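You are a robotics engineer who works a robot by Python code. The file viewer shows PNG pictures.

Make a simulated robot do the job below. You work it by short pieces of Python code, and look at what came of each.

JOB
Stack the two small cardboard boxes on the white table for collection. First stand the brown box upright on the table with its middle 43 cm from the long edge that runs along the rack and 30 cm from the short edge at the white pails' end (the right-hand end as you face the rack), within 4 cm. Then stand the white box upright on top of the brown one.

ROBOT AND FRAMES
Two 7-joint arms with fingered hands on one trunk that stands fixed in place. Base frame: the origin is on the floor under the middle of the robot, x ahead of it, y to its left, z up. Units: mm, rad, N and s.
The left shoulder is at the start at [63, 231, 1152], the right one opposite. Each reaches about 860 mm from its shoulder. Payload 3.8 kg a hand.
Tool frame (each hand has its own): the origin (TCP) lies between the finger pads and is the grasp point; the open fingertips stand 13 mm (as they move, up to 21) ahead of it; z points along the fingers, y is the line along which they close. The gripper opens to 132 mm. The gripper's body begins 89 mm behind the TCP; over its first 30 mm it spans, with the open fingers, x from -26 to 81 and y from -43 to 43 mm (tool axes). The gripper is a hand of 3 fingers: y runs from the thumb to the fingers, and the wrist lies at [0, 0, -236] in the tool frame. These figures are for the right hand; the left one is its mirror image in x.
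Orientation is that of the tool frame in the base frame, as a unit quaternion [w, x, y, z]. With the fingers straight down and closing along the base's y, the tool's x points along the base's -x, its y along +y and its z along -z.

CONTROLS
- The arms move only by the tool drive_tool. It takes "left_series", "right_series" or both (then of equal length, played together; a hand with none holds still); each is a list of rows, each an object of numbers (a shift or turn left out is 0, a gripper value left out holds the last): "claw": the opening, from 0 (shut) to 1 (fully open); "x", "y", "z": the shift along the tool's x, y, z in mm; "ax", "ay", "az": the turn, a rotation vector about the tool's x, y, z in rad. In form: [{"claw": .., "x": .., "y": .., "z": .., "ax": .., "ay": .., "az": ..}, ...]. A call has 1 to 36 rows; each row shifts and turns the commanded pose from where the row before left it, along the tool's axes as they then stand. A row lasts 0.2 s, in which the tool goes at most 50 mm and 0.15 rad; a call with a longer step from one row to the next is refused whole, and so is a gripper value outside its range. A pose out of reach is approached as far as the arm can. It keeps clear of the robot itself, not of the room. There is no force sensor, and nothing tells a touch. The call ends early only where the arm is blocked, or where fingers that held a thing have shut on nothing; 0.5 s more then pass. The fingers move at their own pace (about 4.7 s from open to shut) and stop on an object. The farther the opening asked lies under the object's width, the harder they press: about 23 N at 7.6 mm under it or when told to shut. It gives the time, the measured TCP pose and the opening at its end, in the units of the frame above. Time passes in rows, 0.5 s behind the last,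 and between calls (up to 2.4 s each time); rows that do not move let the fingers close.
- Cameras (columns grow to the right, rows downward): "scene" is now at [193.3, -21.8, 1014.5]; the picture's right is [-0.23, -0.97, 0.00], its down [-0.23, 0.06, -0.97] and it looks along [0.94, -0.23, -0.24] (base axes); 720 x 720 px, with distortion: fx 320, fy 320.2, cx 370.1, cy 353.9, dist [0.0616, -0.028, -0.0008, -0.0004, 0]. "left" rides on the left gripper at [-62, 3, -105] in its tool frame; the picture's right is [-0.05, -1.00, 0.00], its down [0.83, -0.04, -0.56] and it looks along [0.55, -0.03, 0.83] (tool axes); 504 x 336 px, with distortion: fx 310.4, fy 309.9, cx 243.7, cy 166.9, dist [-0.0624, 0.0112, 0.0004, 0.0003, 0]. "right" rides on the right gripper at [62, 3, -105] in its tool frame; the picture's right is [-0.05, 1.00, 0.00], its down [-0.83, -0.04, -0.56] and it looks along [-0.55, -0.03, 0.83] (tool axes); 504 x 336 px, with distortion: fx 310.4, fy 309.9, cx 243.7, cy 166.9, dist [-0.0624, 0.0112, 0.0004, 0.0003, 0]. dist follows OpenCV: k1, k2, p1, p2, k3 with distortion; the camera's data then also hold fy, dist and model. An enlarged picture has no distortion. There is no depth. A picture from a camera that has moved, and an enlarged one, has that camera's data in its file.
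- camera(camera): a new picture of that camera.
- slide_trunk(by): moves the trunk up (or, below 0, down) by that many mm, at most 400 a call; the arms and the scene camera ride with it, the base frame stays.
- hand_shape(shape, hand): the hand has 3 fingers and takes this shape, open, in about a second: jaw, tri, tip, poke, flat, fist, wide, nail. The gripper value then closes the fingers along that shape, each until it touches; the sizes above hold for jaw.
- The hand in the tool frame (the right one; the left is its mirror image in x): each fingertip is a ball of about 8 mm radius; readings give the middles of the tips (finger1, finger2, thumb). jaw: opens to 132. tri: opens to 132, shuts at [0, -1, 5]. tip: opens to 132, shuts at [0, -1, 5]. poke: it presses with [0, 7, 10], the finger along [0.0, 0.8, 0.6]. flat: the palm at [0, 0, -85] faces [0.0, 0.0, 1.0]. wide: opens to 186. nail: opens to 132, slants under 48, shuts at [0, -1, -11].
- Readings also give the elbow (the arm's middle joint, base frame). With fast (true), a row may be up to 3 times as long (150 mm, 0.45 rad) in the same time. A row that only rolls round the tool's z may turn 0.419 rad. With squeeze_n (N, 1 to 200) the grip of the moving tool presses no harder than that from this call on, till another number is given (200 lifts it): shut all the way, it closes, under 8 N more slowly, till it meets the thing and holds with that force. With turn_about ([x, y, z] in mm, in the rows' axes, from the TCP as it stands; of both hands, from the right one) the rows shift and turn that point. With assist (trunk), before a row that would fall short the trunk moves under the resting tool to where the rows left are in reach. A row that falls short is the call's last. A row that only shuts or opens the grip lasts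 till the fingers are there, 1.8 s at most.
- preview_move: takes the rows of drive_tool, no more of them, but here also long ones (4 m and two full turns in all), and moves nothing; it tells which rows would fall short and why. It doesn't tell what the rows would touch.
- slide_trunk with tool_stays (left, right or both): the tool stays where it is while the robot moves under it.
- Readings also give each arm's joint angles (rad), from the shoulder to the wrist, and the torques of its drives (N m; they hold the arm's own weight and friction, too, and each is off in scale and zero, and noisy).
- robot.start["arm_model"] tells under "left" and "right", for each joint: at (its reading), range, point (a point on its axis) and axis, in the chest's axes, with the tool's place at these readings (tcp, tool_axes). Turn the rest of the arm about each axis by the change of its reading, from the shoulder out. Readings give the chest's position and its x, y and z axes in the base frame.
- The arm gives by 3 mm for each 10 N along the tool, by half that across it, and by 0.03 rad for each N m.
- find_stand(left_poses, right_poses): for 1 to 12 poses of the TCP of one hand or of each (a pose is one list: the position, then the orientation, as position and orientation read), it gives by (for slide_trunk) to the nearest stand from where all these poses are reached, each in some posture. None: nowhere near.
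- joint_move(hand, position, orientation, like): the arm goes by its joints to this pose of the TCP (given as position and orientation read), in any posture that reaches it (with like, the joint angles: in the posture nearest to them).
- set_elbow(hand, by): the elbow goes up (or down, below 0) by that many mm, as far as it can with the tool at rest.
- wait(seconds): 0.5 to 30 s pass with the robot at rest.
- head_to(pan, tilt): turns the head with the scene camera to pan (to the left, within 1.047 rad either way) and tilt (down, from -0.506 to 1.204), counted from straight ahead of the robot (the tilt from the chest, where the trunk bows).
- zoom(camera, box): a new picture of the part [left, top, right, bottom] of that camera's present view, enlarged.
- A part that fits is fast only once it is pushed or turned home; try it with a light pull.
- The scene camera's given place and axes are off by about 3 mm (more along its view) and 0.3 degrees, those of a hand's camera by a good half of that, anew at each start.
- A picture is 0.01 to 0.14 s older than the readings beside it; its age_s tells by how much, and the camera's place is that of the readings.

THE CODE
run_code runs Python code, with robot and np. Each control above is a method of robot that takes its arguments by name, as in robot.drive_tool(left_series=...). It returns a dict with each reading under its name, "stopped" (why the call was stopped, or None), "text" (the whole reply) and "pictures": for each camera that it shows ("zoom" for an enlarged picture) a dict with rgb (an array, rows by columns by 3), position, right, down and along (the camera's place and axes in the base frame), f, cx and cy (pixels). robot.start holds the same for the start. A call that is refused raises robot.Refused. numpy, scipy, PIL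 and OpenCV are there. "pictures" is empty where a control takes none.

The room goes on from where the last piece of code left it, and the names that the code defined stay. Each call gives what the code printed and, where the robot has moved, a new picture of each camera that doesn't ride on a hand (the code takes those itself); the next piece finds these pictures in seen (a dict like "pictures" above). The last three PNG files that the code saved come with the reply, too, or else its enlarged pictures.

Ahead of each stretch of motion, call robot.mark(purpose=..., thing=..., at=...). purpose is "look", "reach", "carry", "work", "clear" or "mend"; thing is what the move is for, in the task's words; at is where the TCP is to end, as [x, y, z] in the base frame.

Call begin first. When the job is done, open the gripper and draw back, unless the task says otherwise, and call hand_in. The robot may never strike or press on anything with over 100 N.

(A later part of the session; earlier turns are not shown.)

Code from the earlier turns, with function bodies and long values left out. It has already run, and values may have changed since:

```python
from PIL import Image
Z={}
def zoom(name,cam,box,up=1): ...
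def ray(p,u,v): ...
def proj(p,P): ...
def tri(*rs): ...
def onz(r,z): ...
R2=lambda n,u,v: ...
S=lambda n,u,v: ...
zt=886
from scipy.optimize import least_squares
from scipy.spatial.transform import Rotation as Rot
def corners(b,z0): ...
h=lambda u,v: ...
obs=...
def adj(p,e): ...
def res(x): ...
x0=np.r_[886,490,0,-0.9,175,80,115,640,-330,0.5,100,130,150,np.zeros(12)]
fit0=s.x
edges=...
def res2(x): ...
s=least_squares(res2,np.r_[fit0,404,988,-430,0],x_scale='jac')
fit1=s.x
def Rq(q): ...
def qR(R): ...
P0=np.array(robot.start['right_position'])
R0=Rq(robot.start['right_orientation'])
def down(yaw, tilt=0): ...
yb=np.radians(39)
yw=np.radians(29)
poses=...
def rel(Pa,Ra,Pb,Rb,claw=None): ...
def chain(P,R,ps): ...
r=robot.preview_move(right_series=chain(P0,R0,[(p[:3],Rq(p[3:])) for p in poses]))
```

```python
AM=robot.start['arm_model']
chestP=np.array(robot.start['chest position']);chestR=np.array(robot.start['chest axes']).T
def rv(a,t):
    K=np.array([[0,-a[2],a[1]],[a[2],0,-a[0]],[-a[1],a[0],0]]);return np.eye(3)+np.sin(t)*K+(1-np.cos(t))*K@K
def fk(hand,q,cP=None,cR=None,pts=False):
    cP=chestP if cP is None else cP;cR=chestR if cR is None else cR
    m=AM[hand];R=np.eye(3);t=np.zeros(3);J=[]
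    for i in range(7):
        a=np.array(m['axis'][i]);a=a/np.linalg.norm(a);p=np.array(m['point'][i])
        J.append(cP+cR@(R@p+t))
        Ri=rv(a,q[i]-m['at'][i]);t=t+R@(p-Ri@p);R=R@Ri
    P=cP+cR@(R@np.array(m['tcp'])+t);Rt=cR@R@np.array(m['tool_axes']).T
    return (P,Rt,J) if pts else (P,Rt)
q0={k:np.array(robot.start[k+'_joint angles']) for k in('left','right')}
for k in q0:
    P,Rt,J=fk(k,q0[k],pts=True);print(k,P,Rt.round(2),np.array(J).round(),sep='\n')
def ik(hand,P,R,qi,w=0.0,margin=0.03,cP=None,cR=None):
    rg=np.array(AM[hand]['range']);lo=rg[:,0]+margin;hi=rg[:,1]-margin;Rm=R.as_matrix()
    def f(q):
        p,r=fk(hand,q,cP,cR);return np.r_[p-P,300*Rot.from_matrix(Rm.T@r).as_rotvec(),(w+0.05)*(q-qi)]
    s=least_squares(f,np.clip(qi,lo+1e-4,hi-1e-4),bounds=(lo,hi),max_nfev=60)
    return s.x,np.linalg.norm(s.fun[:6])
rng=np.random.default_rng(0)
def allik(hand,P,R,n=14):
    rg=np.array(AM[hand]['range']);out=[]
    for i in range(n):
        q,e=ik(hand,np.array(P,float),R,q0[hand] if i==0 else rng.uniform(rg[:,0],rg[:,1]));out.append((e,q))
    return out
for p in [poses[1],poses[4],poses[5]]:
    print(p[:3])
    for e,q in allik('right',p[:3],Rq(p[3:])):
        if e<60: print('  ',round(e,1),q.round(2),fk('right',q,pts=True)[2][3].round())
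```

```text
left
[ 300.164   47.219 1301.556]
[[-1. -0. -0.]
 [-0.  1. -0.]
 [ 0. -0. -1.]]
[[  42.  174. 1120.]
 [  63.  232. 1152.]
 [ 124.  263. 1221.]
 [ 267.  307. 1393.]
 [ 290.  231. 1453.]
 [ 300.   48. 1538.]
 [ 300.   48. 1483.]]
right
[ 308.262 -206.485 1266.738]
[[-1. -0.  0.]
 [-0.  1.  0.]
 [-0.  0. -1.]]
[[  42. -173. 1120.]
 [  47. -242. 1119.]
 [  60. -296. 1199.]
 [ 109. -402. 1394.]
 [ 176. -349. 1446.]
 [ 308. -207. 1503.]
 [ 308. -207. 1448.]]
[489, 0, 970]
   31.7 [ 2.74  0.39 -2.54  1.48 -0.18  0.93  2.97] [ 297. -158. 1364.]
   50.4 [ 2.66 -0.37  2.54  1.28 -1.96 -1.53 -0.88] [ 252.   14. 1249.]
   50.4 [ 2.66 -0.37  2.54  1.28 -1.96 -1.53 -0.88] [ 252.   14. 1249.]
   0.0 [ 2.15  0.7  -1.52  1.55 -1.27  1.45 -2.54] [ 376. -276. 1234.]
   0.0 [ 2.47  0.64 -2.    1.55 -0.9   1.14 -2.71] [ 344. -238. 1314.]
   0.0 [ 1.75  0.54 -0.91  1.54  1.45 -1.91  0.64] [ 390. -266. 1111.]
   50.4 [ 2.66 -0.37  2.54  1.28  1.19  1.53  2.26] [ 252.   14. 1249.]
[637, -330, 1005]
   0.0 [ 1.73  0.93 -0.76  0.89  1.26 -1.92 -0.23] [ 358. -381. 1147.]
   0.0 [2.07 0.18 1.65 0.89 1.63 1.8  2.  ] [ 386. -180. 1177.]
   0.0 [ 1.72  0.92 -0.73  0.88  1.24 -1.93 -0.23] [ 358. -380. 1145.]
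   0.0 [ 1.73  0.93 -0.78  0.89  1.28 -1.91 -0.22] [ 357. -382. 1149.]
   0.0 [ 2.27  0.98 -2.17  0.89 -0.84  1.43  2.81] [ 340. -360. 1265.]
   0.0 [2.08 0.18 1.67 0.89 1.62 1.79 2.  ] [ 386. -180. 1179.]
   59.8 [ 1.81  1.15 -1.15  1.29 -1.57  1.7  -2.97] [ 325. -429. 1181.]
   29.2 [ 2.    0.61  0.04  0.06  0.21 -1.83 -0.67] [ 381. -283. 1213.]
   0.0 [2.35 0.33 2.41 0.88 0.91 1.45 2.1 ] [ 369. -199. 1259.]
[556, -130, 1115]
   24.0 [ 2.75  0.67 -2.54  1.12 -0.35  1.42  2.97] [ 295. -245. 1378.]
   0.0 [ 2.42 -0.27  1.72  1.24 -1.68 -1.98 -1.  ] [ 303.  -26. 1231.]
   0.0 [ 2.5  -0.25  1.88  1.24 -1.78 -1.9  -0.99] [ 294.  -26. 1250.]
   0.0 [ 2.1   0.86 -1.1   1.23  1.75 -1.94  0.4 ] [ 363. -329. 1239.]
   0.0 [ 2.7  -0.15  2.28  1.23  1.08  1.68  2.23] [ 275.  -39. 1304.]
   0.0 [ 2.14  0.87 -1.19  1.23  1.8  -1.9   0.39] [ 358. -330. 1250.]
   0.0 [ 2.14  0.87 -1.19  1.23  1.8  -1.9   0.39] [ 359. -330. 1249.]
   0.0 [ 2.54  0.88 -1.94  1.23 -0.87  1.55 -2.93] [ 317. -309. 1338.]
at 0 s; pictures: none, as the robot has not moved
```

```python
D=np.radians
qi=np.array([2.15,0.7,-1.52,1.55,-1.27,1.45,0.6])
def test(nm,P,yaw,tilt):
    R=down(D(yaw),D(tilt));q,e=ik('right',np.array(P,float),R,qi)
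    print(nm,P,yaw,tilt,'z',R.apply([0,0,1]).round(2),round(e,1),q.round(2),fk('right',q,pts=True)[2][3].round(),robot.find_stand(right_poses=[list(P)+qR(R)])['text'])
for t in(0,-10,10):
    test('bpre',[489,0,1070],219,t);test('bgr',[489,0,980],219,t)
for y in(219,240,270):
    test('bpl',[548,-128,980],y,0);test('bup',[548,-128,1080],y,0)
for t in(10,15,20,30):
    test('wpre',[637,-330,1080],209,t);test('wgr',[637,-330,1015],209,t);test('wup',[620,-300,1150],215,t)
    for y in(219,240,270):
        test('wpl',[548,-128,1125],y,t);test('wclear',[530,-128,1200],y,t)
```

```text
bpre [489, 0, 1070] 219 0 z [ 0.  0. -1.] 0.0 [ 2.24  0.7  -1.36  1.43 -1.21  1.68  0.56] [ 367. -269. 1264.] by: 0.0
bgr [489, 0, 980] 219 0 z [ 0.  0. -1.] 0.0 [ 2.16  0.7  -1.51  1.54 -1.25  1.47  0.59] [ 375. -275. 1238.] by: 0.0
bpre [489, 0, 1070] 219 -10 z [-0.11  0.13 -0.98] 0.0 [ 2.22  0.75 -1.38  1.39 -1.06  1.6   0.47] [ 365. -287. 1261.] by: 0.0
bgr [489, 0, 980] 219 -10 z [-0.11  0.13 -0.98] 0.0 [ 2.09  0.75 -1.45  1.5  -1.16  1.44  0.49] [ 377. -297. 1220.] by: 0.0
bpre [489, 0, 1070] 219 10 z [ 0.11 -0.13 -0.98] 0.0 [ 2.32  0.65 -1.45  1.46 -1.26  1.69  0.61] [ 360. -248. 1285.] by: 0.0
bgr [489, 0, 980] 219 10 z [ 0.11 -0.13 -0.98] 0.0 [ 2.23  0.63 -1.57  1.57 -1.34  1.51  0.69] [ 373. -250. 1253.] by: 0.0
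bpl [548, -128, 980] 219 0 z [ 0.  0. -1.] 0.0 [ 2.09  0.95 -1.53  1.49 -1.28  1.5   0.28] [ 355. -356. 1230.] by: 0.0
bup [548, -128, 1080] 219 0 z [ 0.  0. -1.] 0.0 [ 2.23  0.94 -1.47  1.35 -1.19  1.69  0.23] [ 346. -343. 1270.] by: 0.0
bpl [548, -128, 980] 240 0 z [ 0.  0. -1.] 0.0 [ 2.07  0.95 -1.5   1.49 -1.29  1.51 -0.08] [ 356. -357. 1225.] by: 0.0
bup [548, -128, 1080] 240 0 z [ 0.  0. -1.] 0.0 [ 2.21  0.94 -1.43  1.35 -1.21  1.71 -0.13] [ 347. -343. 1266.] by: 0.0
bpl [548, -128, 980] 270 0 z [ 0.  0. -1.] 0.0 [ 2.01  0.94 -1.4   1.49 -1.35  1.57 -0.59] [ 359. -360. 1210.] by: 0.0
bup [548, -128, 1080] 270 0 z [ 0.  0. -1.] 0.0 [ 2.18  0.93 -1.38  1.35 -1.24  1.73 -0.65] [ 350. -344. 1259.] by: 0.0
wpre [637, -330, 1080] 209 10 z [ 0.08 -0.15 -0.98] 0.0 [ 2.22  1.04 -1.68  0.96 -1.35  1.67 -0.16] [ 333. -374. 1265.] by: None
wgr [637, -330, 1015] 209 10 z [ 0.08 -0.15 -0.98] 0.0 [ 2.1   1.08 -1.63  1.08 -1.4   1.57 -0.08] [ 335. -392. 1235.] by: 0.0
wup [620, -300, 1150] 215 10 z [ 0.1  -0.14 -0.98] 0.0 [ 2.32  1.01 -1.6   0.93 -1.36  1.81 -0.23] [ 327. -359. 1292.] by: None
wpl [548, -128, 1125] 219 10 z [ 0.11 -0.13 -0.98] 0.0 [ 2.35  0.9  -1.51  1.36 -1.26  1.76  0.27] [ 337. -324. 1301.] by: 0.0
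wclear [530, -128, 1200] 219 10 z [ 0.11 -0.13 -0.98] 0.0 [ 2.47  0.88 -1.49  1.24 -1.2   1.9   0.21] [ 320. -310. 1333.] by: 0.0
wpl [548, -128, 1125] 240 10 z [ 0.15 -0.09 -0.98] 0.0 [ 2.32  0.95 -1.46  1.42 -1.29  1.73 -0.07] [ 334. -339. 1296.] by: 0.0
wclear [530, -128, 1200] 240 10 z [ 0.15 -0.09 -0.98] 0.0 [ 2.44  0.92 -1.41  1.3  -1.24  1.87 -0.11] [ 320. -326. 1326.] by: 0.0
wpl [548, -128, 1125] 270 10 z [ 0.17 -0.   -0.98] 0.0 [ 2.27  1.   -1.38  1.47 -1.3   1.68 -0.58] [ 331. -359. 1285.] by: 0.0
wclear [530, -128, 1200] 270 10 z [ 0.17 -0.   -0.98] 0.0 [ 2.35  0.97 -1.27  1.36 -1.27  1.86 -0.6 ] [ 324. -344. 1309.] by: 0.0
wpre [637, -330, 1080] 209 15 z [ 0.13 -0.23 -0.97] 0.0 [ 2.25  1.06 -1.71  1.06 -1.41  1.64 -0.09] [ 329. -378. 1270.] by: None
wgr [637, -330, 1015] 209 15 z [ 0.13 -0.23 -0.97] 0.0 [ 2.12  1.09 -1.67  1.17 -1.46  1.54 -0.  ] [ 332. -393. 1241.] by: 0.0
wup [620, -300, 1150] 215 15 z [ 0.15 -0.21 -0.97] 0.0 [ 2.34  1.04 -1.63  1.04 -1.41  1.77 -0.16] [ 321. -365. 1297.] by: None
wpl [548, -128, 1125] 219 15 z [ 0.16 -0.2  -0.97] 0.0 [ 2.38  0.89 -1.54  1.41 -1.31  1.76  0.31] [ 335. -319. 1307.] by: 0.0
wclear [530, -128, 1200] 219 15 z [ 0.16 -0.2  -0.97] 0.0 [ 2.49  0.87 -1.49  1.29 -1.26  1.9   0.25] [ 319. -307. 1337.] by: 0.0
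wpl [548, -128, 1125] 240 15 z [ 0.22 -0.13 -0.97] 0.0 [ 2.35  0.96 -1.48  1.5  -1.35  1.7  -0.02] [ 330. -341. 1302.] by: 0.0
wclear [530, -128, 1200] 240 15 z [ 0.22 -0.13 -0.97] 0.0 [ 2.46  0.94 -1.43  1.39 -1.29  1.84 -0.07] [ 316. -329. 1330.] by: 0.0
wpl [548, -128, 1125] 270 15 z [ 0.26 -0.   -0.97] 0.0 [ 2.28  1.04 -1.39  1.58 -1.35  1.62 -0.53] [ 324. -370. 1288.] by: 0.0
wclear [530, -128, 1200] 270 15 z [ 0.26 -0.   -0.97] 0.0 [ 2.37  1.02 -1.29  1.46 -1.31  1.79 -0.56] [ 316. -357. 1312.] by: 0.0
wpre [637, -330, 1080] 209 20 z [ 0.17 -0.3  -0.94] 0.0 [ 2.26  1.07 -1.73  1.14 -1.47  1.62 -0.02] [ 326. -380. 1274.] by: 0.0
wgr [637, -330, 1015] 209 20 z [ 0.17 -0.3  -0.94] 0.0 [ 2.15  1.09 -1.72  1.25 -1.53  1.52  0.07] [ 330. -393. 1247.] by: 0.0
wup [620, -300, 1150] 215 20 z [ 0.2  -0.28 -0.94] 0.0 [ 2.36  1.05 -1.65  1.14 -1.47  1.74 -0.1 ] [ 317. -369. 1301.] by: 0.0
wpl [548, -128, 1125] 219 20 z [ 0.22 -0.27 -0.94] 0.0 [ 2.4   0.87 -1.57  1.45 -1.36  1.76  0.35] [ 333. -313. 1313.] by: 0.0
wclear [530, -128, 1200] 219 20 z [ 0.22 -0.27 -0.94] 0.0 [ 2.51  0.86 -1.52  1.34 -1.31  1.9   0.28] [ 316. -302. 1342.] by: 0.0
wpl [548, -128, 1125] 240 20 z [ 0.3  -0.17 -0.94] 0.0 [ 2.36  0.96 -1.48  1.58 -1.42  1.69  0.04] [ 328. -342. 1304.] by: 0.0
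wclear [530, -128, 1200] 240 20 z [ 0.3  -0.17 -0.94] 0.0 [ 2.48  0.95 -1.44  1.47 -1.35  1.82 -0.03] [ 312. -332. 1334.] by: 0.0
wpl [548, -128, 1125] 270 20 z [ 0.34 -0.   -0.94] 0.0 [ 2.29  1.08 -1.39  1.67 -1.42  1.57 -0.47] [ 318. -380. 1289.] by: 0.0
wclear [530, -128, 1200] 270 20 z [ 0.34 -0.   -0.94] 0.0 [ 2.36  1.06 -1.27  1.56 -1.37  1.75 -0.51] [ 311. -368. 1310.] by: 0.0
wpre [637, -330, 1080] 209 30 z [ 0.24 -0.44 -0.87] 0.0 [ 2.28  1.07 -1.76  1.29 -1.62  1.61  0.12] [ 323. -380. 1278.] by: 0.0
wgr [637, -330, 1015] 209 30 z [ 0.24 -0.44 -0.87] 0.0 [ 2.19  1.08 -1.79  1.37 -1.67  1.51  0.22] [ 330. -388. 1255.] by: 0.0
wup [620, -300, 1150] 215 30 z [ 0.29 -0.41 -0.87] 0.0 [ 2.41  1.07 -1.73  1.31 -1.57  1.7   0.02] [ 310. -372. 1310.] by: 0.0
wpl [548, -128, 1125] 219 30 z [ 0.31 -0.39 -0.87] 0.0 [ 2.45  0.84 -1.63  1.54 -1.46  1.77  0.43] [ 331. -299. 1323.] by: 0.0
wclear [530, -128, 1200] 219 30 z [ 0.31 -0.39 -0.87] 0.0 [ 2.58  0.84 -1.61  1.44 -1.38  1.88  0.34] [ 308. -291. 1356.] by: 0.0
wpl [548, -128, 1125] 240 30 z [ 0.43 -0.25 -0.87] 0.0 [ 2.42  0.97 -1.57  1.71 -1.53  1.65  0.16] [ 320. -340. 1318.] by: 0.0
wclear [530, -128, 1200] 240 30 z [ 0.43 -0.25 -0.87] 0.0 [ 2.51  0.96 -1.47  1.61 -1.47  1.79  0.07] [ 306. -334. 1341.] by: 0.0
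wpl [548, -128, 1125] 270 30 z [ 0.5  -0.   -0.87] 0.0 [ 2.31  1.15 -1.43  1.86 -1.56  1.46 -0.34] [ 304. -397. 1294.] by: 0.0
wclear [530, -128, 1200] 270 30 z [ 0.5  -0.   -0.87] 0.0 [ 2.35  1.12 -1.25  1.75 -1.49  1.66 -0.41] [ 301. -388. 1307.] by: 0.0
at 0 s; pictures: scene
```

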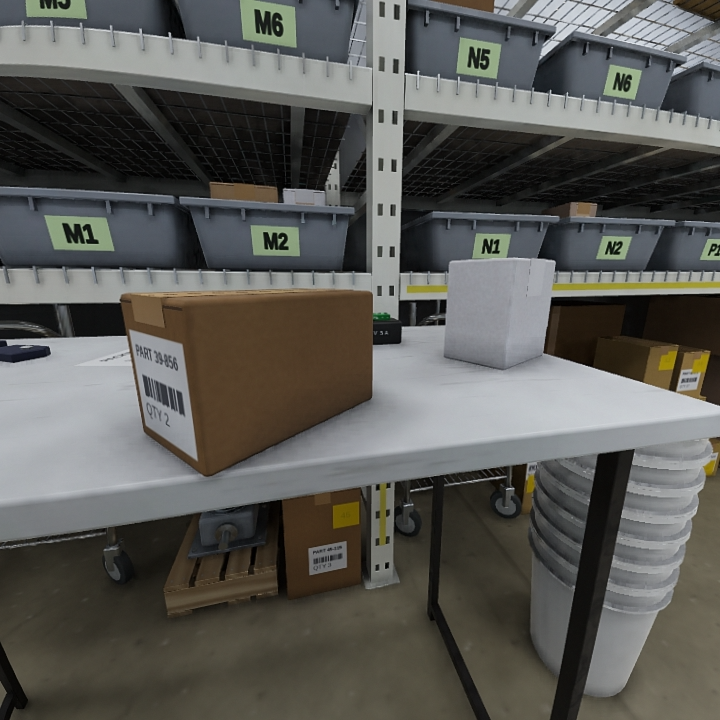

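```python
Ppre=np.array([489,0,1085.]);Rpre=down(D(219))
qpre,e=ik('right',Ppre,Rpre,np.array([2.24,0.7,-1.36,1.43,-1.21,1.68,0.56]));print(qpre,e)
for t in np.linspace(0,1,15):
    q=q0['right']+(qpre-q0['right'])*t;P,Rt,J=fk('right',q,pts=True)
    u=(Ppre-P0)/np.linalg.norm(Ppre-P0)
    print(round(t,2),P.round(),Rt[:,2].round(2),'wrist',J[5].round(),'elbow',J[3].round(),'dev',round(np.linalg.norm(np.cross(P-P0,u))))
```

```text
[ 2.258  0.697 -1.346  1.401 -1.19   1.703  0.545] 9.024969501866693e-07
0.0 [ 308. -206. 1267.] [ 0.  0. -1.] wrist [ 308. -207. 1503.] elbow [ 109. -402. 1394.] dev 1
0.07 [ 320. -257. 1280.] [ 0.09  0.12 -0.99] wrist [ 300. -284. 1514.] elbow [  88. -441. 1372.] dev 42
0.14 [ 331. -303. 1280.] [ 0.15  0.23 -0.96] wrist [ 296. -357. 1508.] elbow [  78. -476. 1342.] dev 83
0.21 [ 345. -341. 1269.] [ 0.19  0.33 -0.92] wrist [ 300. -419. 1488.] elbow [  78. -505. 1307.] dev 122
0.29 [ 363. -365. 1249.] [ 0.2   0.43 -0.88] wrist [ 316. -467. 1457.] elbow [  90. -526. 1270.] dev 157
0.36 [ 387. -373. 1223.] [ 0.19  0.51 -0.84] wrist [ 343. -495. 1420.] elbow [ 112. -539. 1236.] dev 186
0.43 [ 414. -365. 1195.] [ 0.15  0.58 -0.8 ] wrist [ 379. -502. 1384.] elbow [ 143. -542. 1206.] dev 203
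0.5 [ 442. -339. 1169.] [ 0.09  0.62 -0.78] wrist [ 422. -486. 1353.] elbow [ 181. -535. 1183.] dev 207
0.57 [ 468. -299. 1147.] [ 0.02  0.63 -0.77] wrist [ 464. -448. 1330.] elbow [ 222. -518. 1169.] dev 197
0.64 [ 487. -248. 1130.] [-0.06  0.61 -0.79] wrist [ 501. -392. 1317.] elbow [ 263. -492. 1166.] dev 174
0.71 [ 499. -191. 1117.] [-0.12  0.55 -0.83] wrist [ 527. -321. 1313.] elbow [ 301. -458. 1173.] dev 142
0.79 [ 503. -134. 1107.] [-0.16  0.45 -0.88] wrist [ 540. -241. 1314.] elbow [ 332. -416. 1189.] dev 104
0.86 [ 500.  -81. 1098.] [-0.15  0.32 -0.93] wrist [ 536. -157. 1319.] elbow [ 354. -369. 1212.] dev 64
0.93 [ 494.  -36. 1090.] [-0.1   0.17 -0.98] wrist [ 518.  -75. 1322.] elbow [ 365. -319. 1241.] dev 29
1.0 [ 489.   -0. 1085.] [-0.  0. -1.] wrist [ 489.    0. 1321.] elbow [ 364. -267. 1271.] dev 0
at 0 s; pictures: none, as the robot has not moved
```

```python
for via,yw_ in [([400,-110,1180],155),([420,-180,1180],155),([440,-220,1160],155),([460,-260,1150],155),([400,-260,1150],155),([480,-206,1200],155),([380,-206,1100],155)]:
    r=robot.preview_move(right_series=chain(P0,R0,[(via,down(D(yw_))),(Ppre,Rpre),([489,0,980],Rpre)]))
    print(via,r['text'].split('\n')[0])
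```

```text
[400, -110, 1180] right hand would fall short: row 1, 2, 3 (row 1: joint 2 at its end (1 is at the shoulder); short by 84.0 mm and 0.611 rad; another posture of the arm reaches the last pose; with assist the robot looks for a place from which the rows are in reach)
[420, -180, 1180] right hand would fall short: row 1, 2, 3 (row 1: joint 2 at its end (1 is at the shoulder); short by 12.0 mm and 0.105 rad; another posture of the arm reaches the last pose; with assist the robot looks for a place from which the rows are in reach)
[440, -220, 1160] right hand would fall short: row 2, 3 (row 2: joint 2 at its end (1 is at the shoulder); short by 215.0 mm and 1.012 rad; another posture of the arm reaches the last pose; with assist the robot looks for a place from which the rows are in reach)
[460, -260, 1150] right hand would fall short: row 2, 3 (row 2: joint 2 at its end (1 is at the shoulder); short by 222.0 mm and 0.925 rad; another posture of the arm reaches the last pose; with assist the robot looks for a place from which the rows are in reach)
[400, -260, 1150] right hand would fall short: row 2, 3 (row 2: joint 2 at its end (1 is at the shoulder); short by 193.0 mm and 0.768 rad; another posture of the arm reaches the last pose; with assist the robot looks for a place from which the rows are in reach)
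[480, -206, 1200] right hand would fall short: row 1, 2, 3 (row 1: joint 2 at its end (1 is at the shoulder); short by 74.0 mm and 0.454 rad; another posture of the arm reaches the last pose; with assist the robot looks for a place from which the rows are in reach)
[380, -206, 1100] right hand would fall short: row 2, 3 (row 2: joint 2 at its end (1 is at the shoulder); short by 176.0 mm and 0.838 rad; another posture of the arm reaches the last pose; with assist the robot looks for a place from which the rows are in reach)
at 0 s; pictures: scene
```

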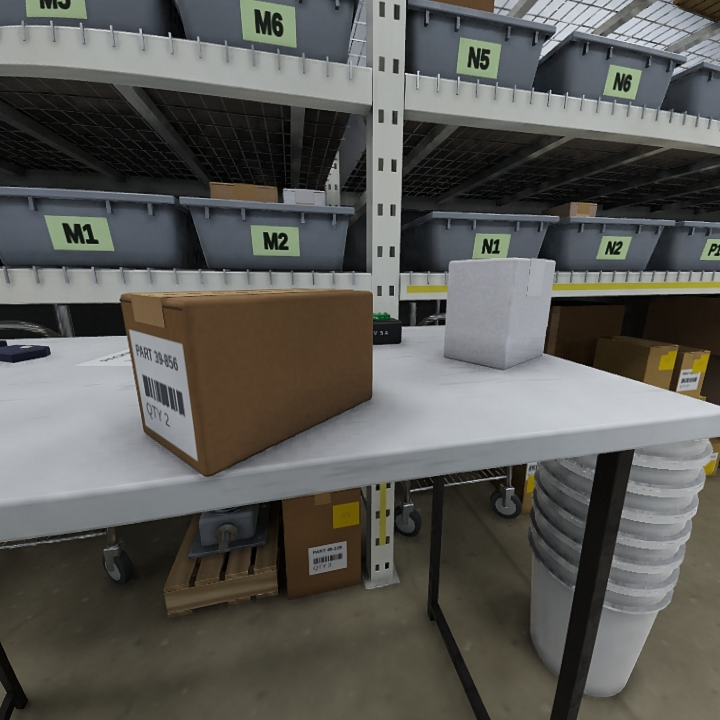

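```python
Ppre=np.array([489,0,1085.])
robot.mark(purpose='reach',thing='brown box',at=Ppre.tolist())
def snap(cam,name,up=2):
    p=robot.camera(camera=cam)['pictures'][cam];Z[name]=p
    im=Image.fromarray(p['rgb']);im.resize((im.width*up,im.height*up),Image.BICUBIC).save(name+'.png');return p
try:
    st=robot.joint_move(hand='right',position=Ppre.tolist(),orientation=qR(Rpre),like=[float(a) for a in qpre])
    print(st['text']);snap('right','r1')
except robot.Refused as e: print('refused',e)
```

```text
refused it found no way there; nothing moved
at 0 s; pictures: scene
```

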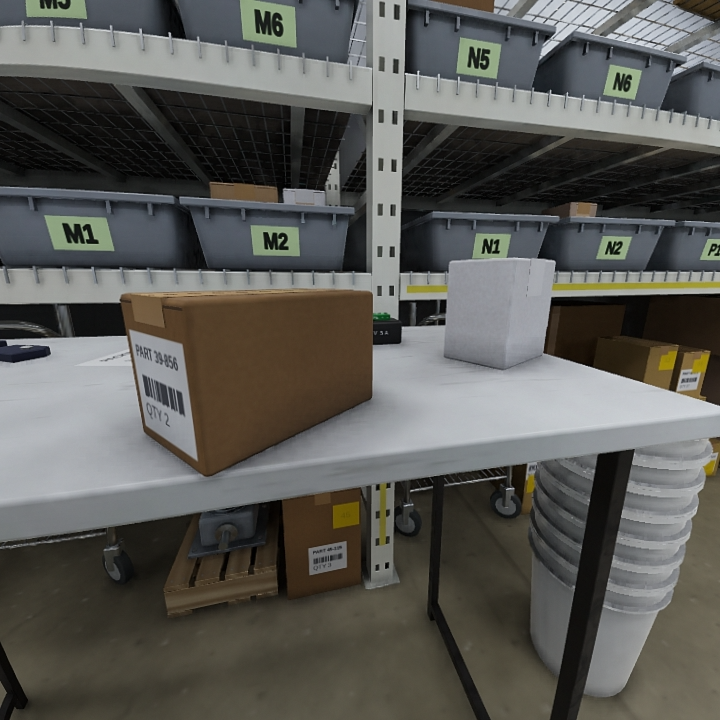

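```python
def ik_fix(P,R,qi,j,val):
    rg=np.array(AM['right']['range']);Rm=R.as_matrix()
    def f(q):
        p,r=fk('right',q);return np.r_[p-P,300*Rot.from_matrix(Rm.T@r).as_rotvec(),100*(q[j]-val)]
    s=least_squares(f,qi,bounds=(rg[:,0]+.02,rg[:,1]-.02));return s.x,np.linalg.norm(s.fun)
def pathinfo(q1):
    Ps=np.array([fk('right',q0['right']+(q1-q0['right'])*t)[0] for t in np.linspace(0,1,30)])
    a,b=Ps[0],Ps[-1];t=np.clip((Ps-a)@(b-a)/((b-a)@(b-a)),0,1)
    return np.linalg.norm(Ps-(a+t[:,None]*(b-a)),axis=1).max().round(),np.linalg.norm(np.diff(Ps,axis=0),axis=1).sum().round(),Ps[:,2].min().round()
for P,yw_ in [([489,0,1085],219),([485,-40,1095],219),([480,-80,1105],210),([470,-130,1120],200)]:
    for v in(-0.9,-1.1,-1.35,-1.6,-1.9):
        q,e=ik_fix(np.array(P,float),down(D(yw_)),qpre,2,v)
        print(P,v,round(e,1),q.round(2),pathinfo(q))
```

```text
[489, 0, 1085] -0.9 1.8 [ 2.01  0.58 -0.92  1.4  -1.49  1.99  0.62] (np.float64(234.0), np.float64(721.0), np.float64(1085.0))
[489, 0, 1085] -1.1 0.0 [ 2.11  0.64 -1.1   1.4  -1.36  1.86  0.59] (np.float64(222.0), np.float64(696.0), np.float64(1085.0))
[489, 0, 1085] -1.35 0.0 [ 2.26  0.7  -1.35  1.4  -1.19  1.7   0.54] (np.float64(208.0), np.float64(666.0), np.float64(1085.0))
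[489, 0, 1085] -1.6 0.0 [ 2.41  0.71 -1.6   1.4  -1.02  1.56  0.47] (np.float64(195.0), np.float64(640.0), np.float64(1085.0))
[489, 0, 1085] -1.9 0.0 [ 2.6   0.68 -1.9   1.4  -0.8   1.4   0.35] (np.float64(179.0), np.float64(617.0), np.float64(1084.0))
[485, -40, 1095] -0.9 2.5 [ 2.    0.7  -0.92  1.49 -1.42  1.99  0.61] (np.float64(220.0), np.float64(659.0), np.float64(1094.0))
[485, -40, 1095] -1.1 0.0 [ 2.11  0.76 -1.1   1.49 -1.31  1.87  0.58] (np.float64(210.0), np.float64(638.0), np.float64(1095.0))
[485, -40, 1095] -1.35 0.0 [ 2.26  0.82 -1.35  1.49 -1.16  1.71  0.52] (np.float64(198.0), np.float64(612.0), np.float64(1095.0))
[485, -40, 1095] -1.6 0.0 [ 2.42  0.83 -1.6   1.49 -1.02  1.57  0.45] (np.float64(187.0), np.float64(589.0), np.float64(1095.0))
[485, -40, 1095] -1.9 0.0 [ 2.61  0.8  -1.9   1.49 -0.83  1.42  0.33] (np.float64(174.0), np.float64(569.0), np.float64(1094.0))
[480, -80, 1105] -0.9 3.1 [ 2.    0.83 -0.93  1.56 -1.36  1.99  0.74] (np.float64(208.0), np.float64(601.0), np.float64(1104.0))
[480, -80, 1105] -1.1 0.0 [ 2.1   0.88 -1.1   1.56 -1.27  1.88  0.7 ] (np.float64(200.0), np.float64(584.0), np.float64(1105.0))
[480, -80, 1105] -1.35 0.0 [ 2.26  0.93 -1.35  1.57 -1.14  1.73  0.65] (np.float64(190.0), np.float64(562.0), np.float64(1105.0))
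[480, -80, 1105] -1.6 0.0 [ 2.43  0.94 -1.6   1.57 -1.02  1.6   0.57] (np.float64(181.0), np.float64(543.0), np.float64(1105.0))
[480, -80, 1105] -1.9 0.0 [ 2.62  0.91 -1.9   1.57 -0.85  1.45  0.47] (np.float64(169.0), np.float64(526.0), np.float64(1103.0))
[470, -130, 1120] -0.9 4.3 [ 2.01  0.98 -0.94  1.65 -1.29  1.99  0.86] (np.float64(194.0), np.float64(532.0), np.float64(1118.0))
[470, -130, 1120] -1.1 0.0 [ 2.11  1.03 -1.1   1.64 -1.21  1.9   0.83] (np.float64(188.0), np.float64(520.0), np.float64(1120.0))
[470, -130, 1120] -1.35 0.0 [ 2.27  1.07 -1.35  1.64 -1.11  1.76  0.77] (np.float64(180.0), np.float64(503.0), np.float64(1120.0))
[470, -130, 1120] -1.6 0.0 [ 2.44  1.09 -1.6   1.65 -1.01  1.64  0.7 ] (np.float64(173.0), np.float64(489.0), np.float64(1119.0))
[470, -130, 1120] -1.9 0.0 [ 2.64  1.06 -1.9   1.64 -0.88  1.5   0.6 ] (np.float64(165.0), np.float64(476.0), np.float64(1117.0))
at 0 s; pictures: none, as the robot has not moved
```

```python
qpre2,e=ik_fix(Ppre,Rpre,qpre,2,-1.8)
robot.mark(purpose='reach',thing='brown box',at=Ppre.tolist())
try:
    st=robot.joint_move(hand='right',position=Ppre.tolist(),orientation=qR(Rpre),like=[float(a) for a in qpre2])
    print(st['text']);snap('right','r1');snap('scene','s1',1)
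except robot.Refused as e: print('refused',e)
```

```text
refused it found no way there; nothing moved
at 0 s; pictures: scene
```

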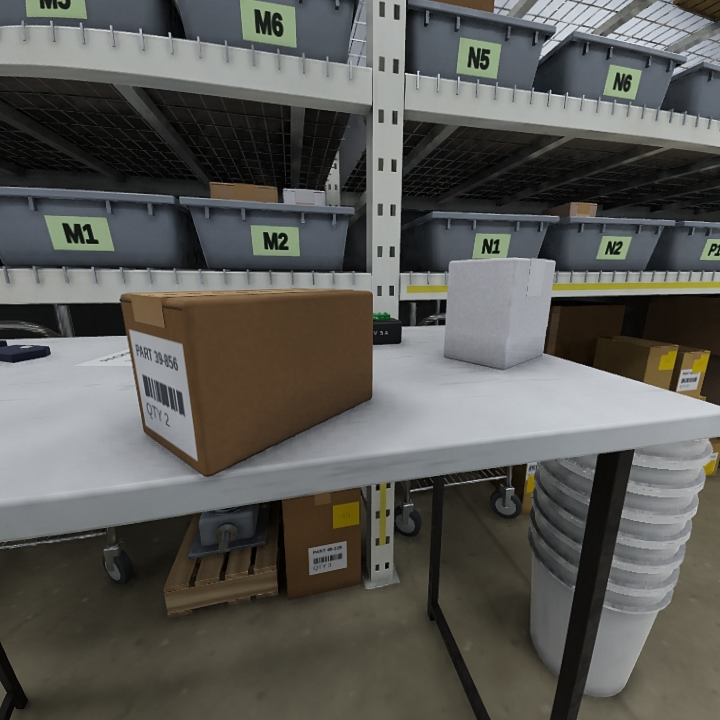

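```python
st=None
for P,yw_ in [([485,-40,1100],219),([480,-80,1115],212),([470,-130,1130],200)]:
    for v in(-1.6,-1.9):
        P=np.array(P,float);R=down(D(yw_));q,e=ik_fix(P,R,qpre,2,v)
        robot.mark(purpose='reach',thing='brown box',at=P.tolist())
        try:
            st=robot.joint_move(hand='right',position=P.tolist(),orientation=qR(R),like=[float(a) for a in q]);break
        except robot.Refused as e: print(P,v,'refused',e)
    if st: break
if st:
    print(st['text']);snap('right','r1');snap('scene','s1',1);cmdP,cmdR=P,R
```

```text
[ 485.  -40. 1100.] -1.6 refused it found no way there; nothing moved
[ 485.  -40. 1100.] -1.9 refused it found no way there; nothing moved
[ 480.  -80. 1115.] -1.6 refused it found no way there; nothing moved
[ 480.  -80. 1115.] -1.9 refused it found no way there; nothing moved
[ 470. -130. 1130.] -1.6 refused it found no way there; nothing moved
[ 470. -130. 1130.] -1.9 refused it found no way there; nothing moved
at 0 s; pictures: scene
```

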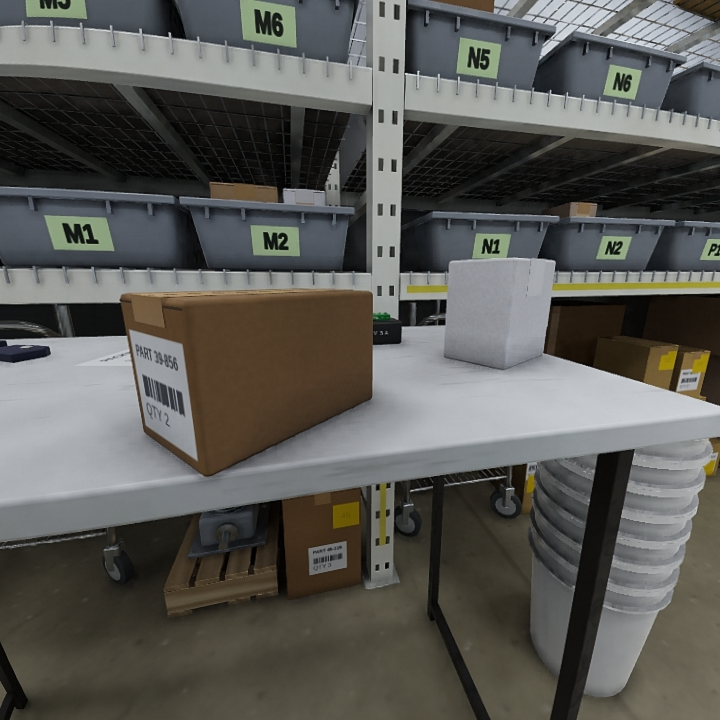

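```python
st=None
for t in(0.72,0.65,0.58,0.5):
    q=q0['right']+(qpre2-q0['right'])*t;P,Rt=fk('right',q);R=Rot.from_matrix(Rt)
    print(t,P,q,pathinfo(q))
    robot.mark(purpose='reach',thing='brown box',at=P.tolist())
    try:
        st=robot.joint_move(hand='right',position=P.tolist(),orientation=qR(R),like=[float(a) for a in q]);break
    except robot.Refused as e: print('refused',e)
if st:
    print(st['text']);snap('right','r1');snap('scene','s1',1);cmdP,cmdR=P,R
```

```text
0.72 [ 491.069 -129.566 1126.41 ] [ 1.898  1.218 -1.062  1.469 -0.769  1.563  0.955] (np.float64(170.0), np.float64(484.0), np.float64(1126.0))
time_s: 3.9
left_position: [300.9, 46.5, 1301.4]
left_orientation: [0.001, -0.001, 1.0, -0.002]
left_gripper_width: 132.0
left_shape: jaw
left_fingertips: [[-10.8, 74.2, 5.4], [11.7, 73.4, 4.8], [0.5, -75.2, 4.5]]
left_joint angles: [2.71, 0.897, -1.192, 1.527, -0.705, 2.005, -0.052]
left_joint torques: [9.97, 2.14, 6.01, -2.52, -0.05, 0.02, 0.06]
left_elbow: [267.9, 306.1, 1390.1]
right_position: [491.4, -129.0, 1125.6]
right_orientation: [0.138, -0.623, 0.704, 0.312]
right_gripper_width: 132.1
right_shape: jaw
right_fingertips: [[11.4, 73.8, 5.0], [-11.8, 74.4, 4.6], [0.3, -75.0, 4.2]]
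right_joint angles: [1.909, 1.225, -1.077, 1.477, -0.763, 1.553, 0.951]
right_joint torques: [12.8, 4.81, 6.73, -0.26, 0.47, -0.43, -0.02]
right_elbow: [309.5, -440.9, 1212.4]
trunk travel left (down, up): [-424.0, 58.0]
chest position: [22.8, -0.4, 1126.3]
chest axes: [[0.9378, 0.0001, -0.3472], [-0.0001, 1.0, 0.0], [0.3472, 0.0, 0.9378]]
head pan, tilt: [-0.236, 0.239]
at 4 s; pictures: scene, r1.png, s1.png
```

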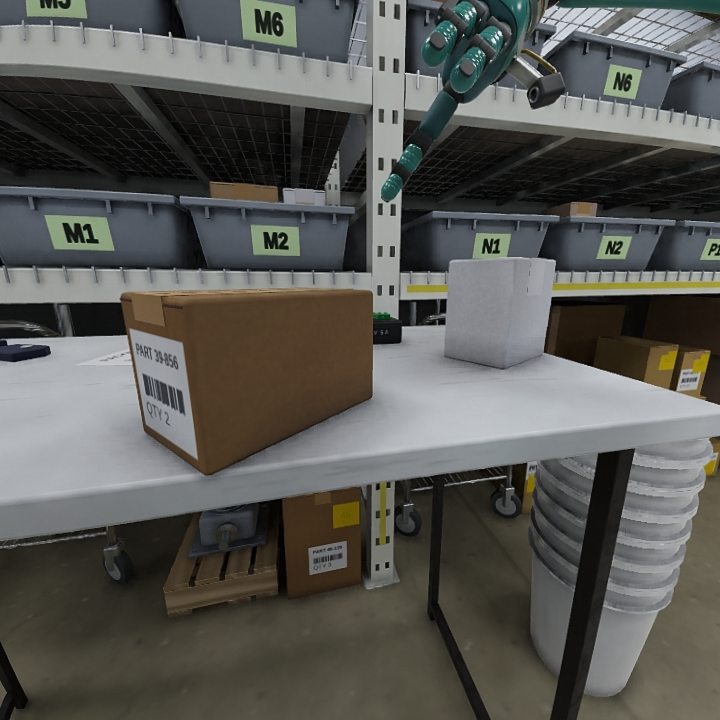

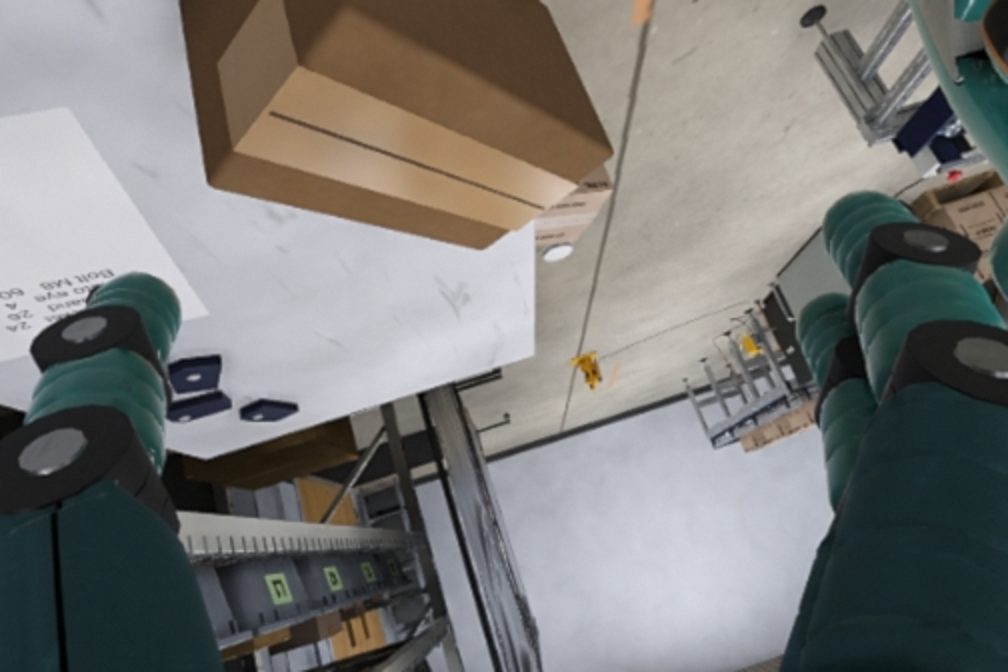

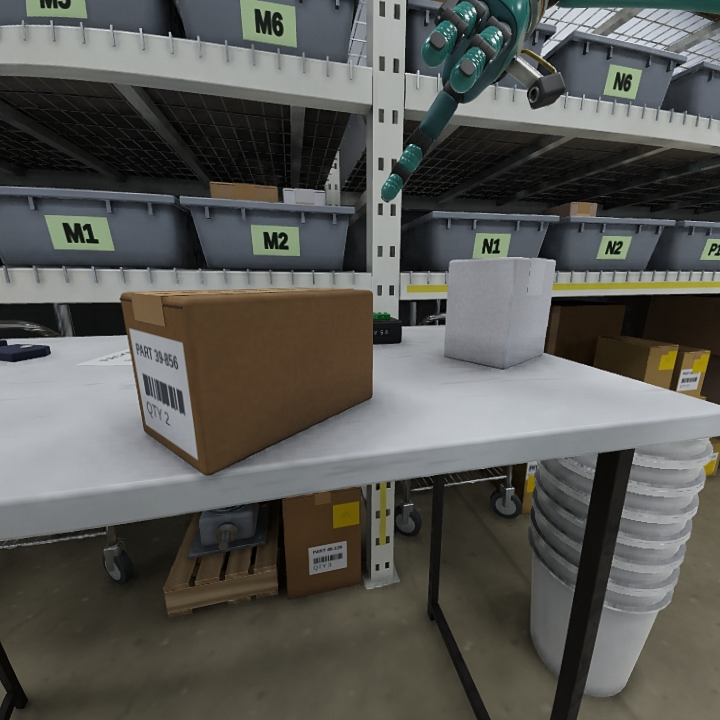

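```python
obs+= [('b',(1,1,1),'r1',h(207,186)),('b',(-1,1,1),'r1',h(483,251)),('b',(-1,-1,1),'r1',h(615,154))]
edges+=[('n','r1',h(535,240)),('n','r1',h(535,355))]
s=least_squares(res2,fit1,x_scale='jac');fit2=s.x
print(s.x[0],s.x[1:7],s.x[7:13],s.x[13:19],s.x[19:25],s.x[25:],sep='\n');print(s.fun.round(1))
print('sd',np.sqrt(np.diag(np.linalg.inv(s.jac.T@s.jac))))
def cur(st): return np.array(st['right_position']),Rq(st['right_orientation'])
P,R=cur(st)
plan=[([489,0,1055],down(D(219))),([489,0,975],down(D(219))),([520,-60,1005],down(D(230))),([548,-128,975],down(D(238))),([548,-128,1060],down(D(238))),([625,-310,1090],down(D(209),D(20))),([637,-330,1010],down(D(209),D(20))),([620,-300,1150],down(D(215),D(20))),([548,-128,1150],down(D(238),D(20))),([548,-128,1120],down(D(238),D(20))),([520,-112,1210],down(D(238),D(20)))]
print(robot.preview_move(right_series=chain(P,R,plan))['text'])
zoom('sh','scene',[360,0,580,220])
```

```text
893.4194988280059
[485.942  -0.752  -0.89  170.86   97.975 110.064]
[ 633.995 -329.614    0.501   97.208  130.188  145.375]
[ 2.74   0.874  1.914 -0.004 -0.003 -0.003]
[-0.986 -0.315 -0.689 -0.003  0.008  0.001]
[ 398.092  965.307 -425.03    -0.002]
[-0.1  0.4 -0.1 -1.3  0.1  0.3  0.5  0.5  0.4 -0.3 -1.6  1.1 -1.6 -0.3 -0.5 -1.5  0.5  0.7  0.4 -0.6 -1.  -0.2  2.3  0.6 -0.2  0.4 -0.   1.2 -0.6  0.5 -0.4
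 -0.   1.4 -0.9  0.1  0.9 -0.4  0.8 -0.1  0.8 -0.2  0.2 -0.7 -0.6  0.2 -0.7 -0.9  0.7  0.4  0.3 -0.6  0.2  0.9  0.3  0.6 -0.8 -0.6 -0.6 -0.5 -0.2 -0.4 -1.1
  2.5  0.2 -0.5  0.  -0.1  0.3 -0.1 -1.  -0.1  0.   0.2  1.  -1.  -0.2  0.  -0.3  0.4  1.1  1.   0.6  1.6 -0.7  0.3  0.3 -0.6  0.1]
sd [1.916 1.731 1.78  0.005 0.855 0.821 0.753 2.133 1.97  0.005 0.689 0.92  0.638 1.856 1.827 1.72  0.001 0.001 0.003 1.587 1.583 1.567 0.002 0.002 0.002 1.784
 3.264 2.385 0.003]
every row is in reach
right fingertips at the last pose, as now bent (base frame): [[492.0, -182.0, 1210.0], [473.0, -170.0, 1202.0], [561.0, -49.0, 1207.0]]
sh (720, 720, 3) {'f': 1073.7, 'cx': 33.4, 'cy': 1154.2}
at 4 s; pictures: scene, sh.png
```

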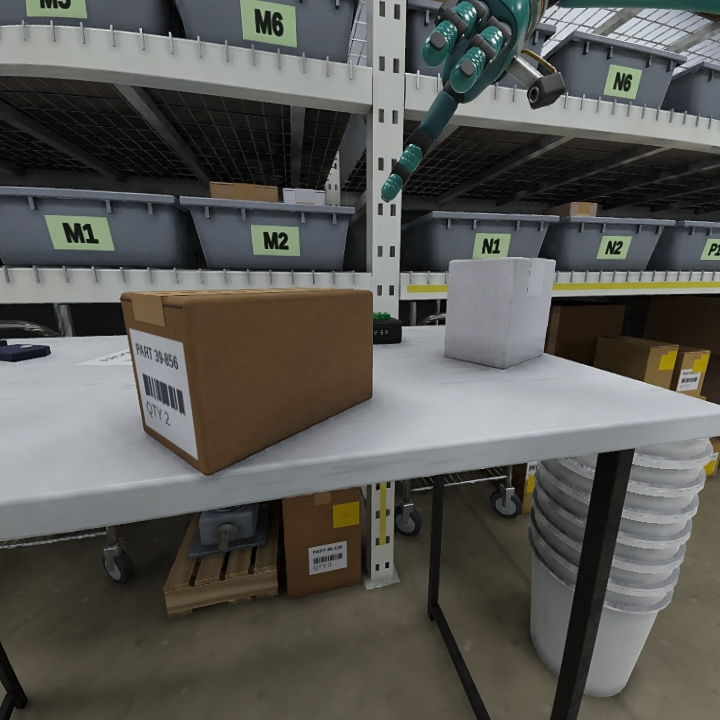

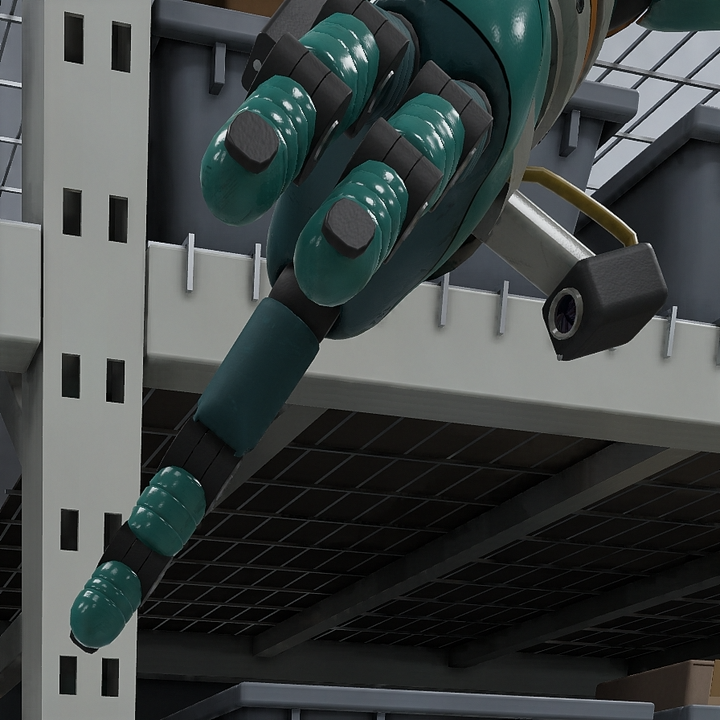

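```python
from scipy.spatial.transform import Slerp
from math import comb
def bez(ctrl,t):
    c=np.array(ctrl,float);n=len(c)-1
    return sum(comb(n,i)*t**i*(1-t)**(n-i)*c[i] for i in range(n+1))
def path(P,R,ctrl,Rb,n,rot=(0,1),claw=None,ease=0.7):
    sl=Slerp([0,1],Rot.concatenate([R,Rb]));out=[]
    for k in range(1,n+1):
        u=k/n;t=(1-ease)*u+ease*(3*u*u-2*u**3)
        tr=np.clip((t-rot[0])/(rot[1]-rot[0]),0,1)
        out.append((bez([P]+list(ctrl),t),sl(tr)))
    rows=chain(P,R,out)
    if claw is not None:
        for r in rows:r['claw']=float(claw)
    print('max step',max(np.linalg.norm([r['x'],r['y'],r['z']]) for r in rows).round(1),max(np.linalg.norm([r['ax'],r['ay'],r['az']]) for r in rows).round(3))
    return rows,out
def show(st):
    P,R=cur(st);y=R.apply([0,1,0])
    print('stopped',st['stopped'],'t',st['time_s'],'P',P,'yaw',np.degrees(np.arctan2(y[1],y[0]))%360,'z',R.apply([0,0,1]),'w',st['right_gripper_width'])
    print(st['right_fingertips'],st['right_joint angles'],st['right_joint torques'],st['right_elbow'],st['chest position'])
P,R=cur(st)
Pt=[487,-0.5,1042]
rows,out=path(P,R,[[488,-30,1110],Pt],down(D(219)),9)
print(min(min((p+r.apply(t))[2] for t in([0,-75,4],[12,74,5],[-12,74,5])) for p,r in out))
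robot.mark(purpose='reach',thing='brown box',at=Pt)
st=robot.drive_tool(right_series=rows);show(st)
snap('right','r2');zoom('sb2','scene',[100,130,440,480])
```

```text
max step 23.6 0.157
1037.0
Traceback (most recent call last):
  File "code20", line 27, in <module>
    st=robot.drive_tool(right_series=rows);show(st)
Refused: row 5 steps farther than a row can; nothing moved
at 4 s; pictures: scene
```

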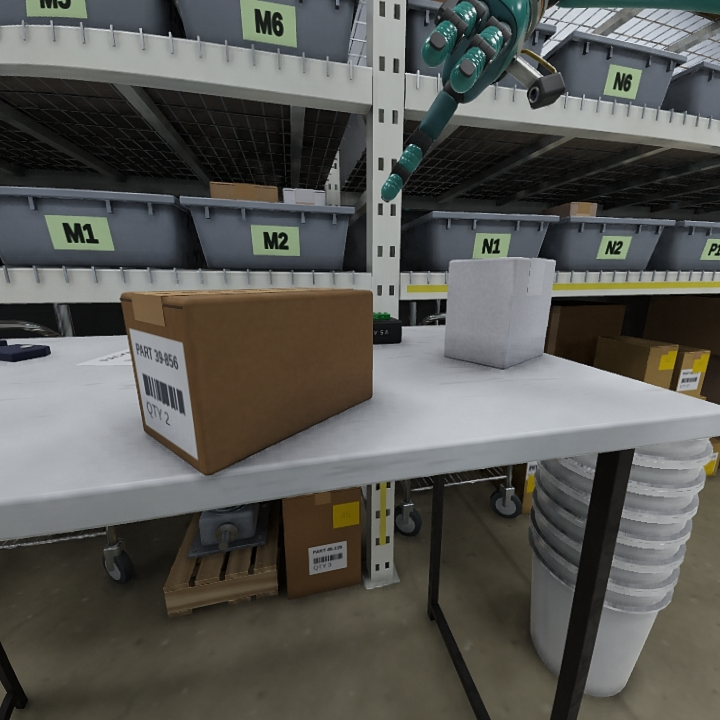

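```python
rows,out=path(P,R,[[488,-30,1110],Pt],down(D(219)),10)
robot.mark(purpose='reach',thing='brown box',at=Pt)
st=robot.drive_tool(right_series=rows);show(st)
snap('right','r2');zoom('sb2','scene',[100,130,440,480])
```

```text
max step 21.1 0.14
stopped None t 6.3 P [ 486.1   -2.5 1043.2] yaw 219.07313200672272 z [-0.002 -0.004 -1.   ] w 132.1
[[11.4, 73.8, 5.0], [-11.8, 74.4, 4.6], [0.3, -75.0, 4.2]] [2.14, 0.695, -1.279, 1.485, -1.292, 1.693, 0.604] [14.53, 4.3, 6.52, -0.88, 0.03, 0.07, -0.07] [375.4, -275.2, 1236.4] [22.9, -0.5, 1126.3]
sb2 (720, 720, 3) {'f': 671.9, 'cx': 562.0, 'cy': 458.0}
at 7 s; pictures: scene, r2.png, sb2.png
```

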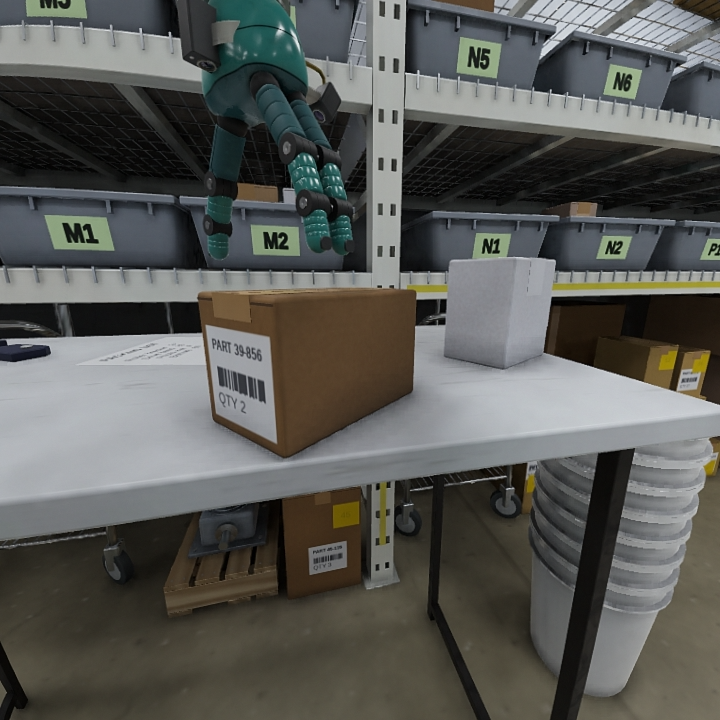

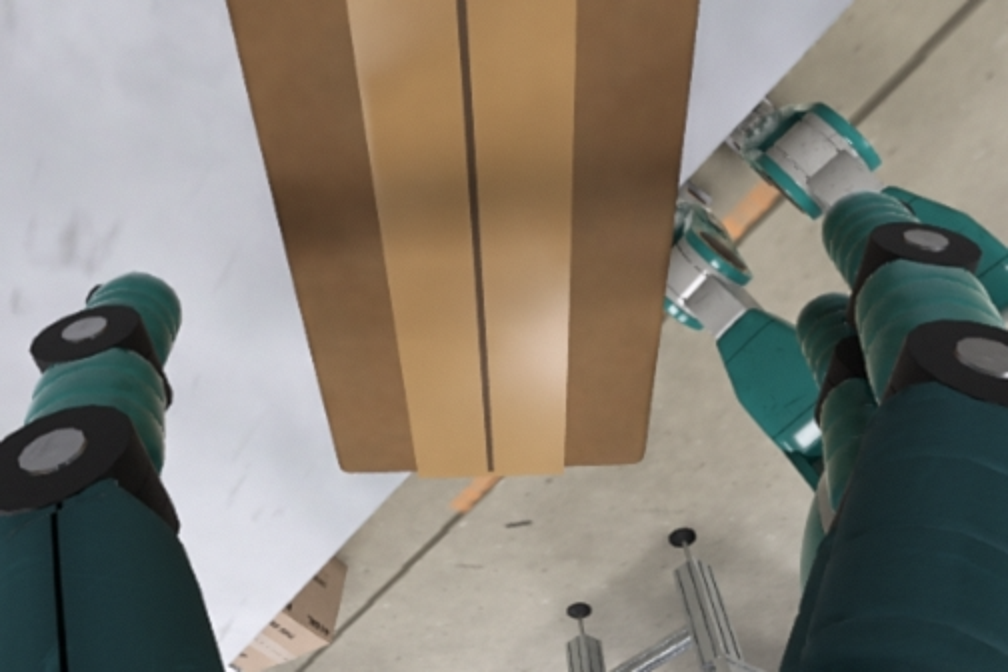

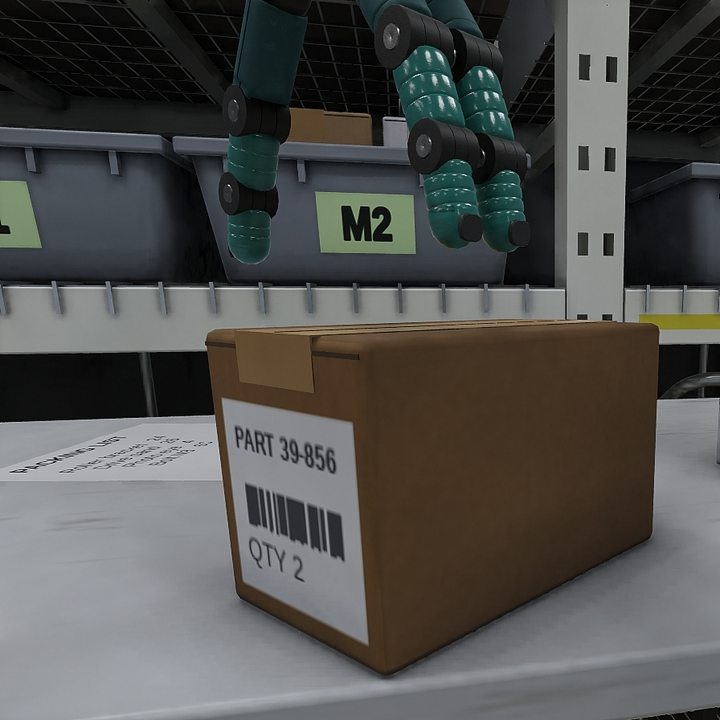

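```python
er=fit2[19:25];es=fit2[13:19]
p=adj(Z['r2'],er)
print('r2 corners',onz(ray(p,*h(340,472)),1003.5),onz(ray(p,*h(644,462)),1003.5))
B=corners(fit2[1:7],fit2[0]);print('before',B(-1,1,1),B(-1,-1,1))
snap('right','r3');zoom('sb3','scene',[180,240,440,500]);snap('scene','s3',1)
```

```text
r2 corners [ 470.   100.1 1003.5] [ 390.8   38.1 1003.5]
before [ 470.271   96.472 1003.484] [ 394.116   34.832 1003.484]
sb3 (720, 720, 3) {'f': 896.8, 'cx': 523.8, 'cy': 315.6}
at 7 s; pictures: r3.png, sb3.png, s3.png
```

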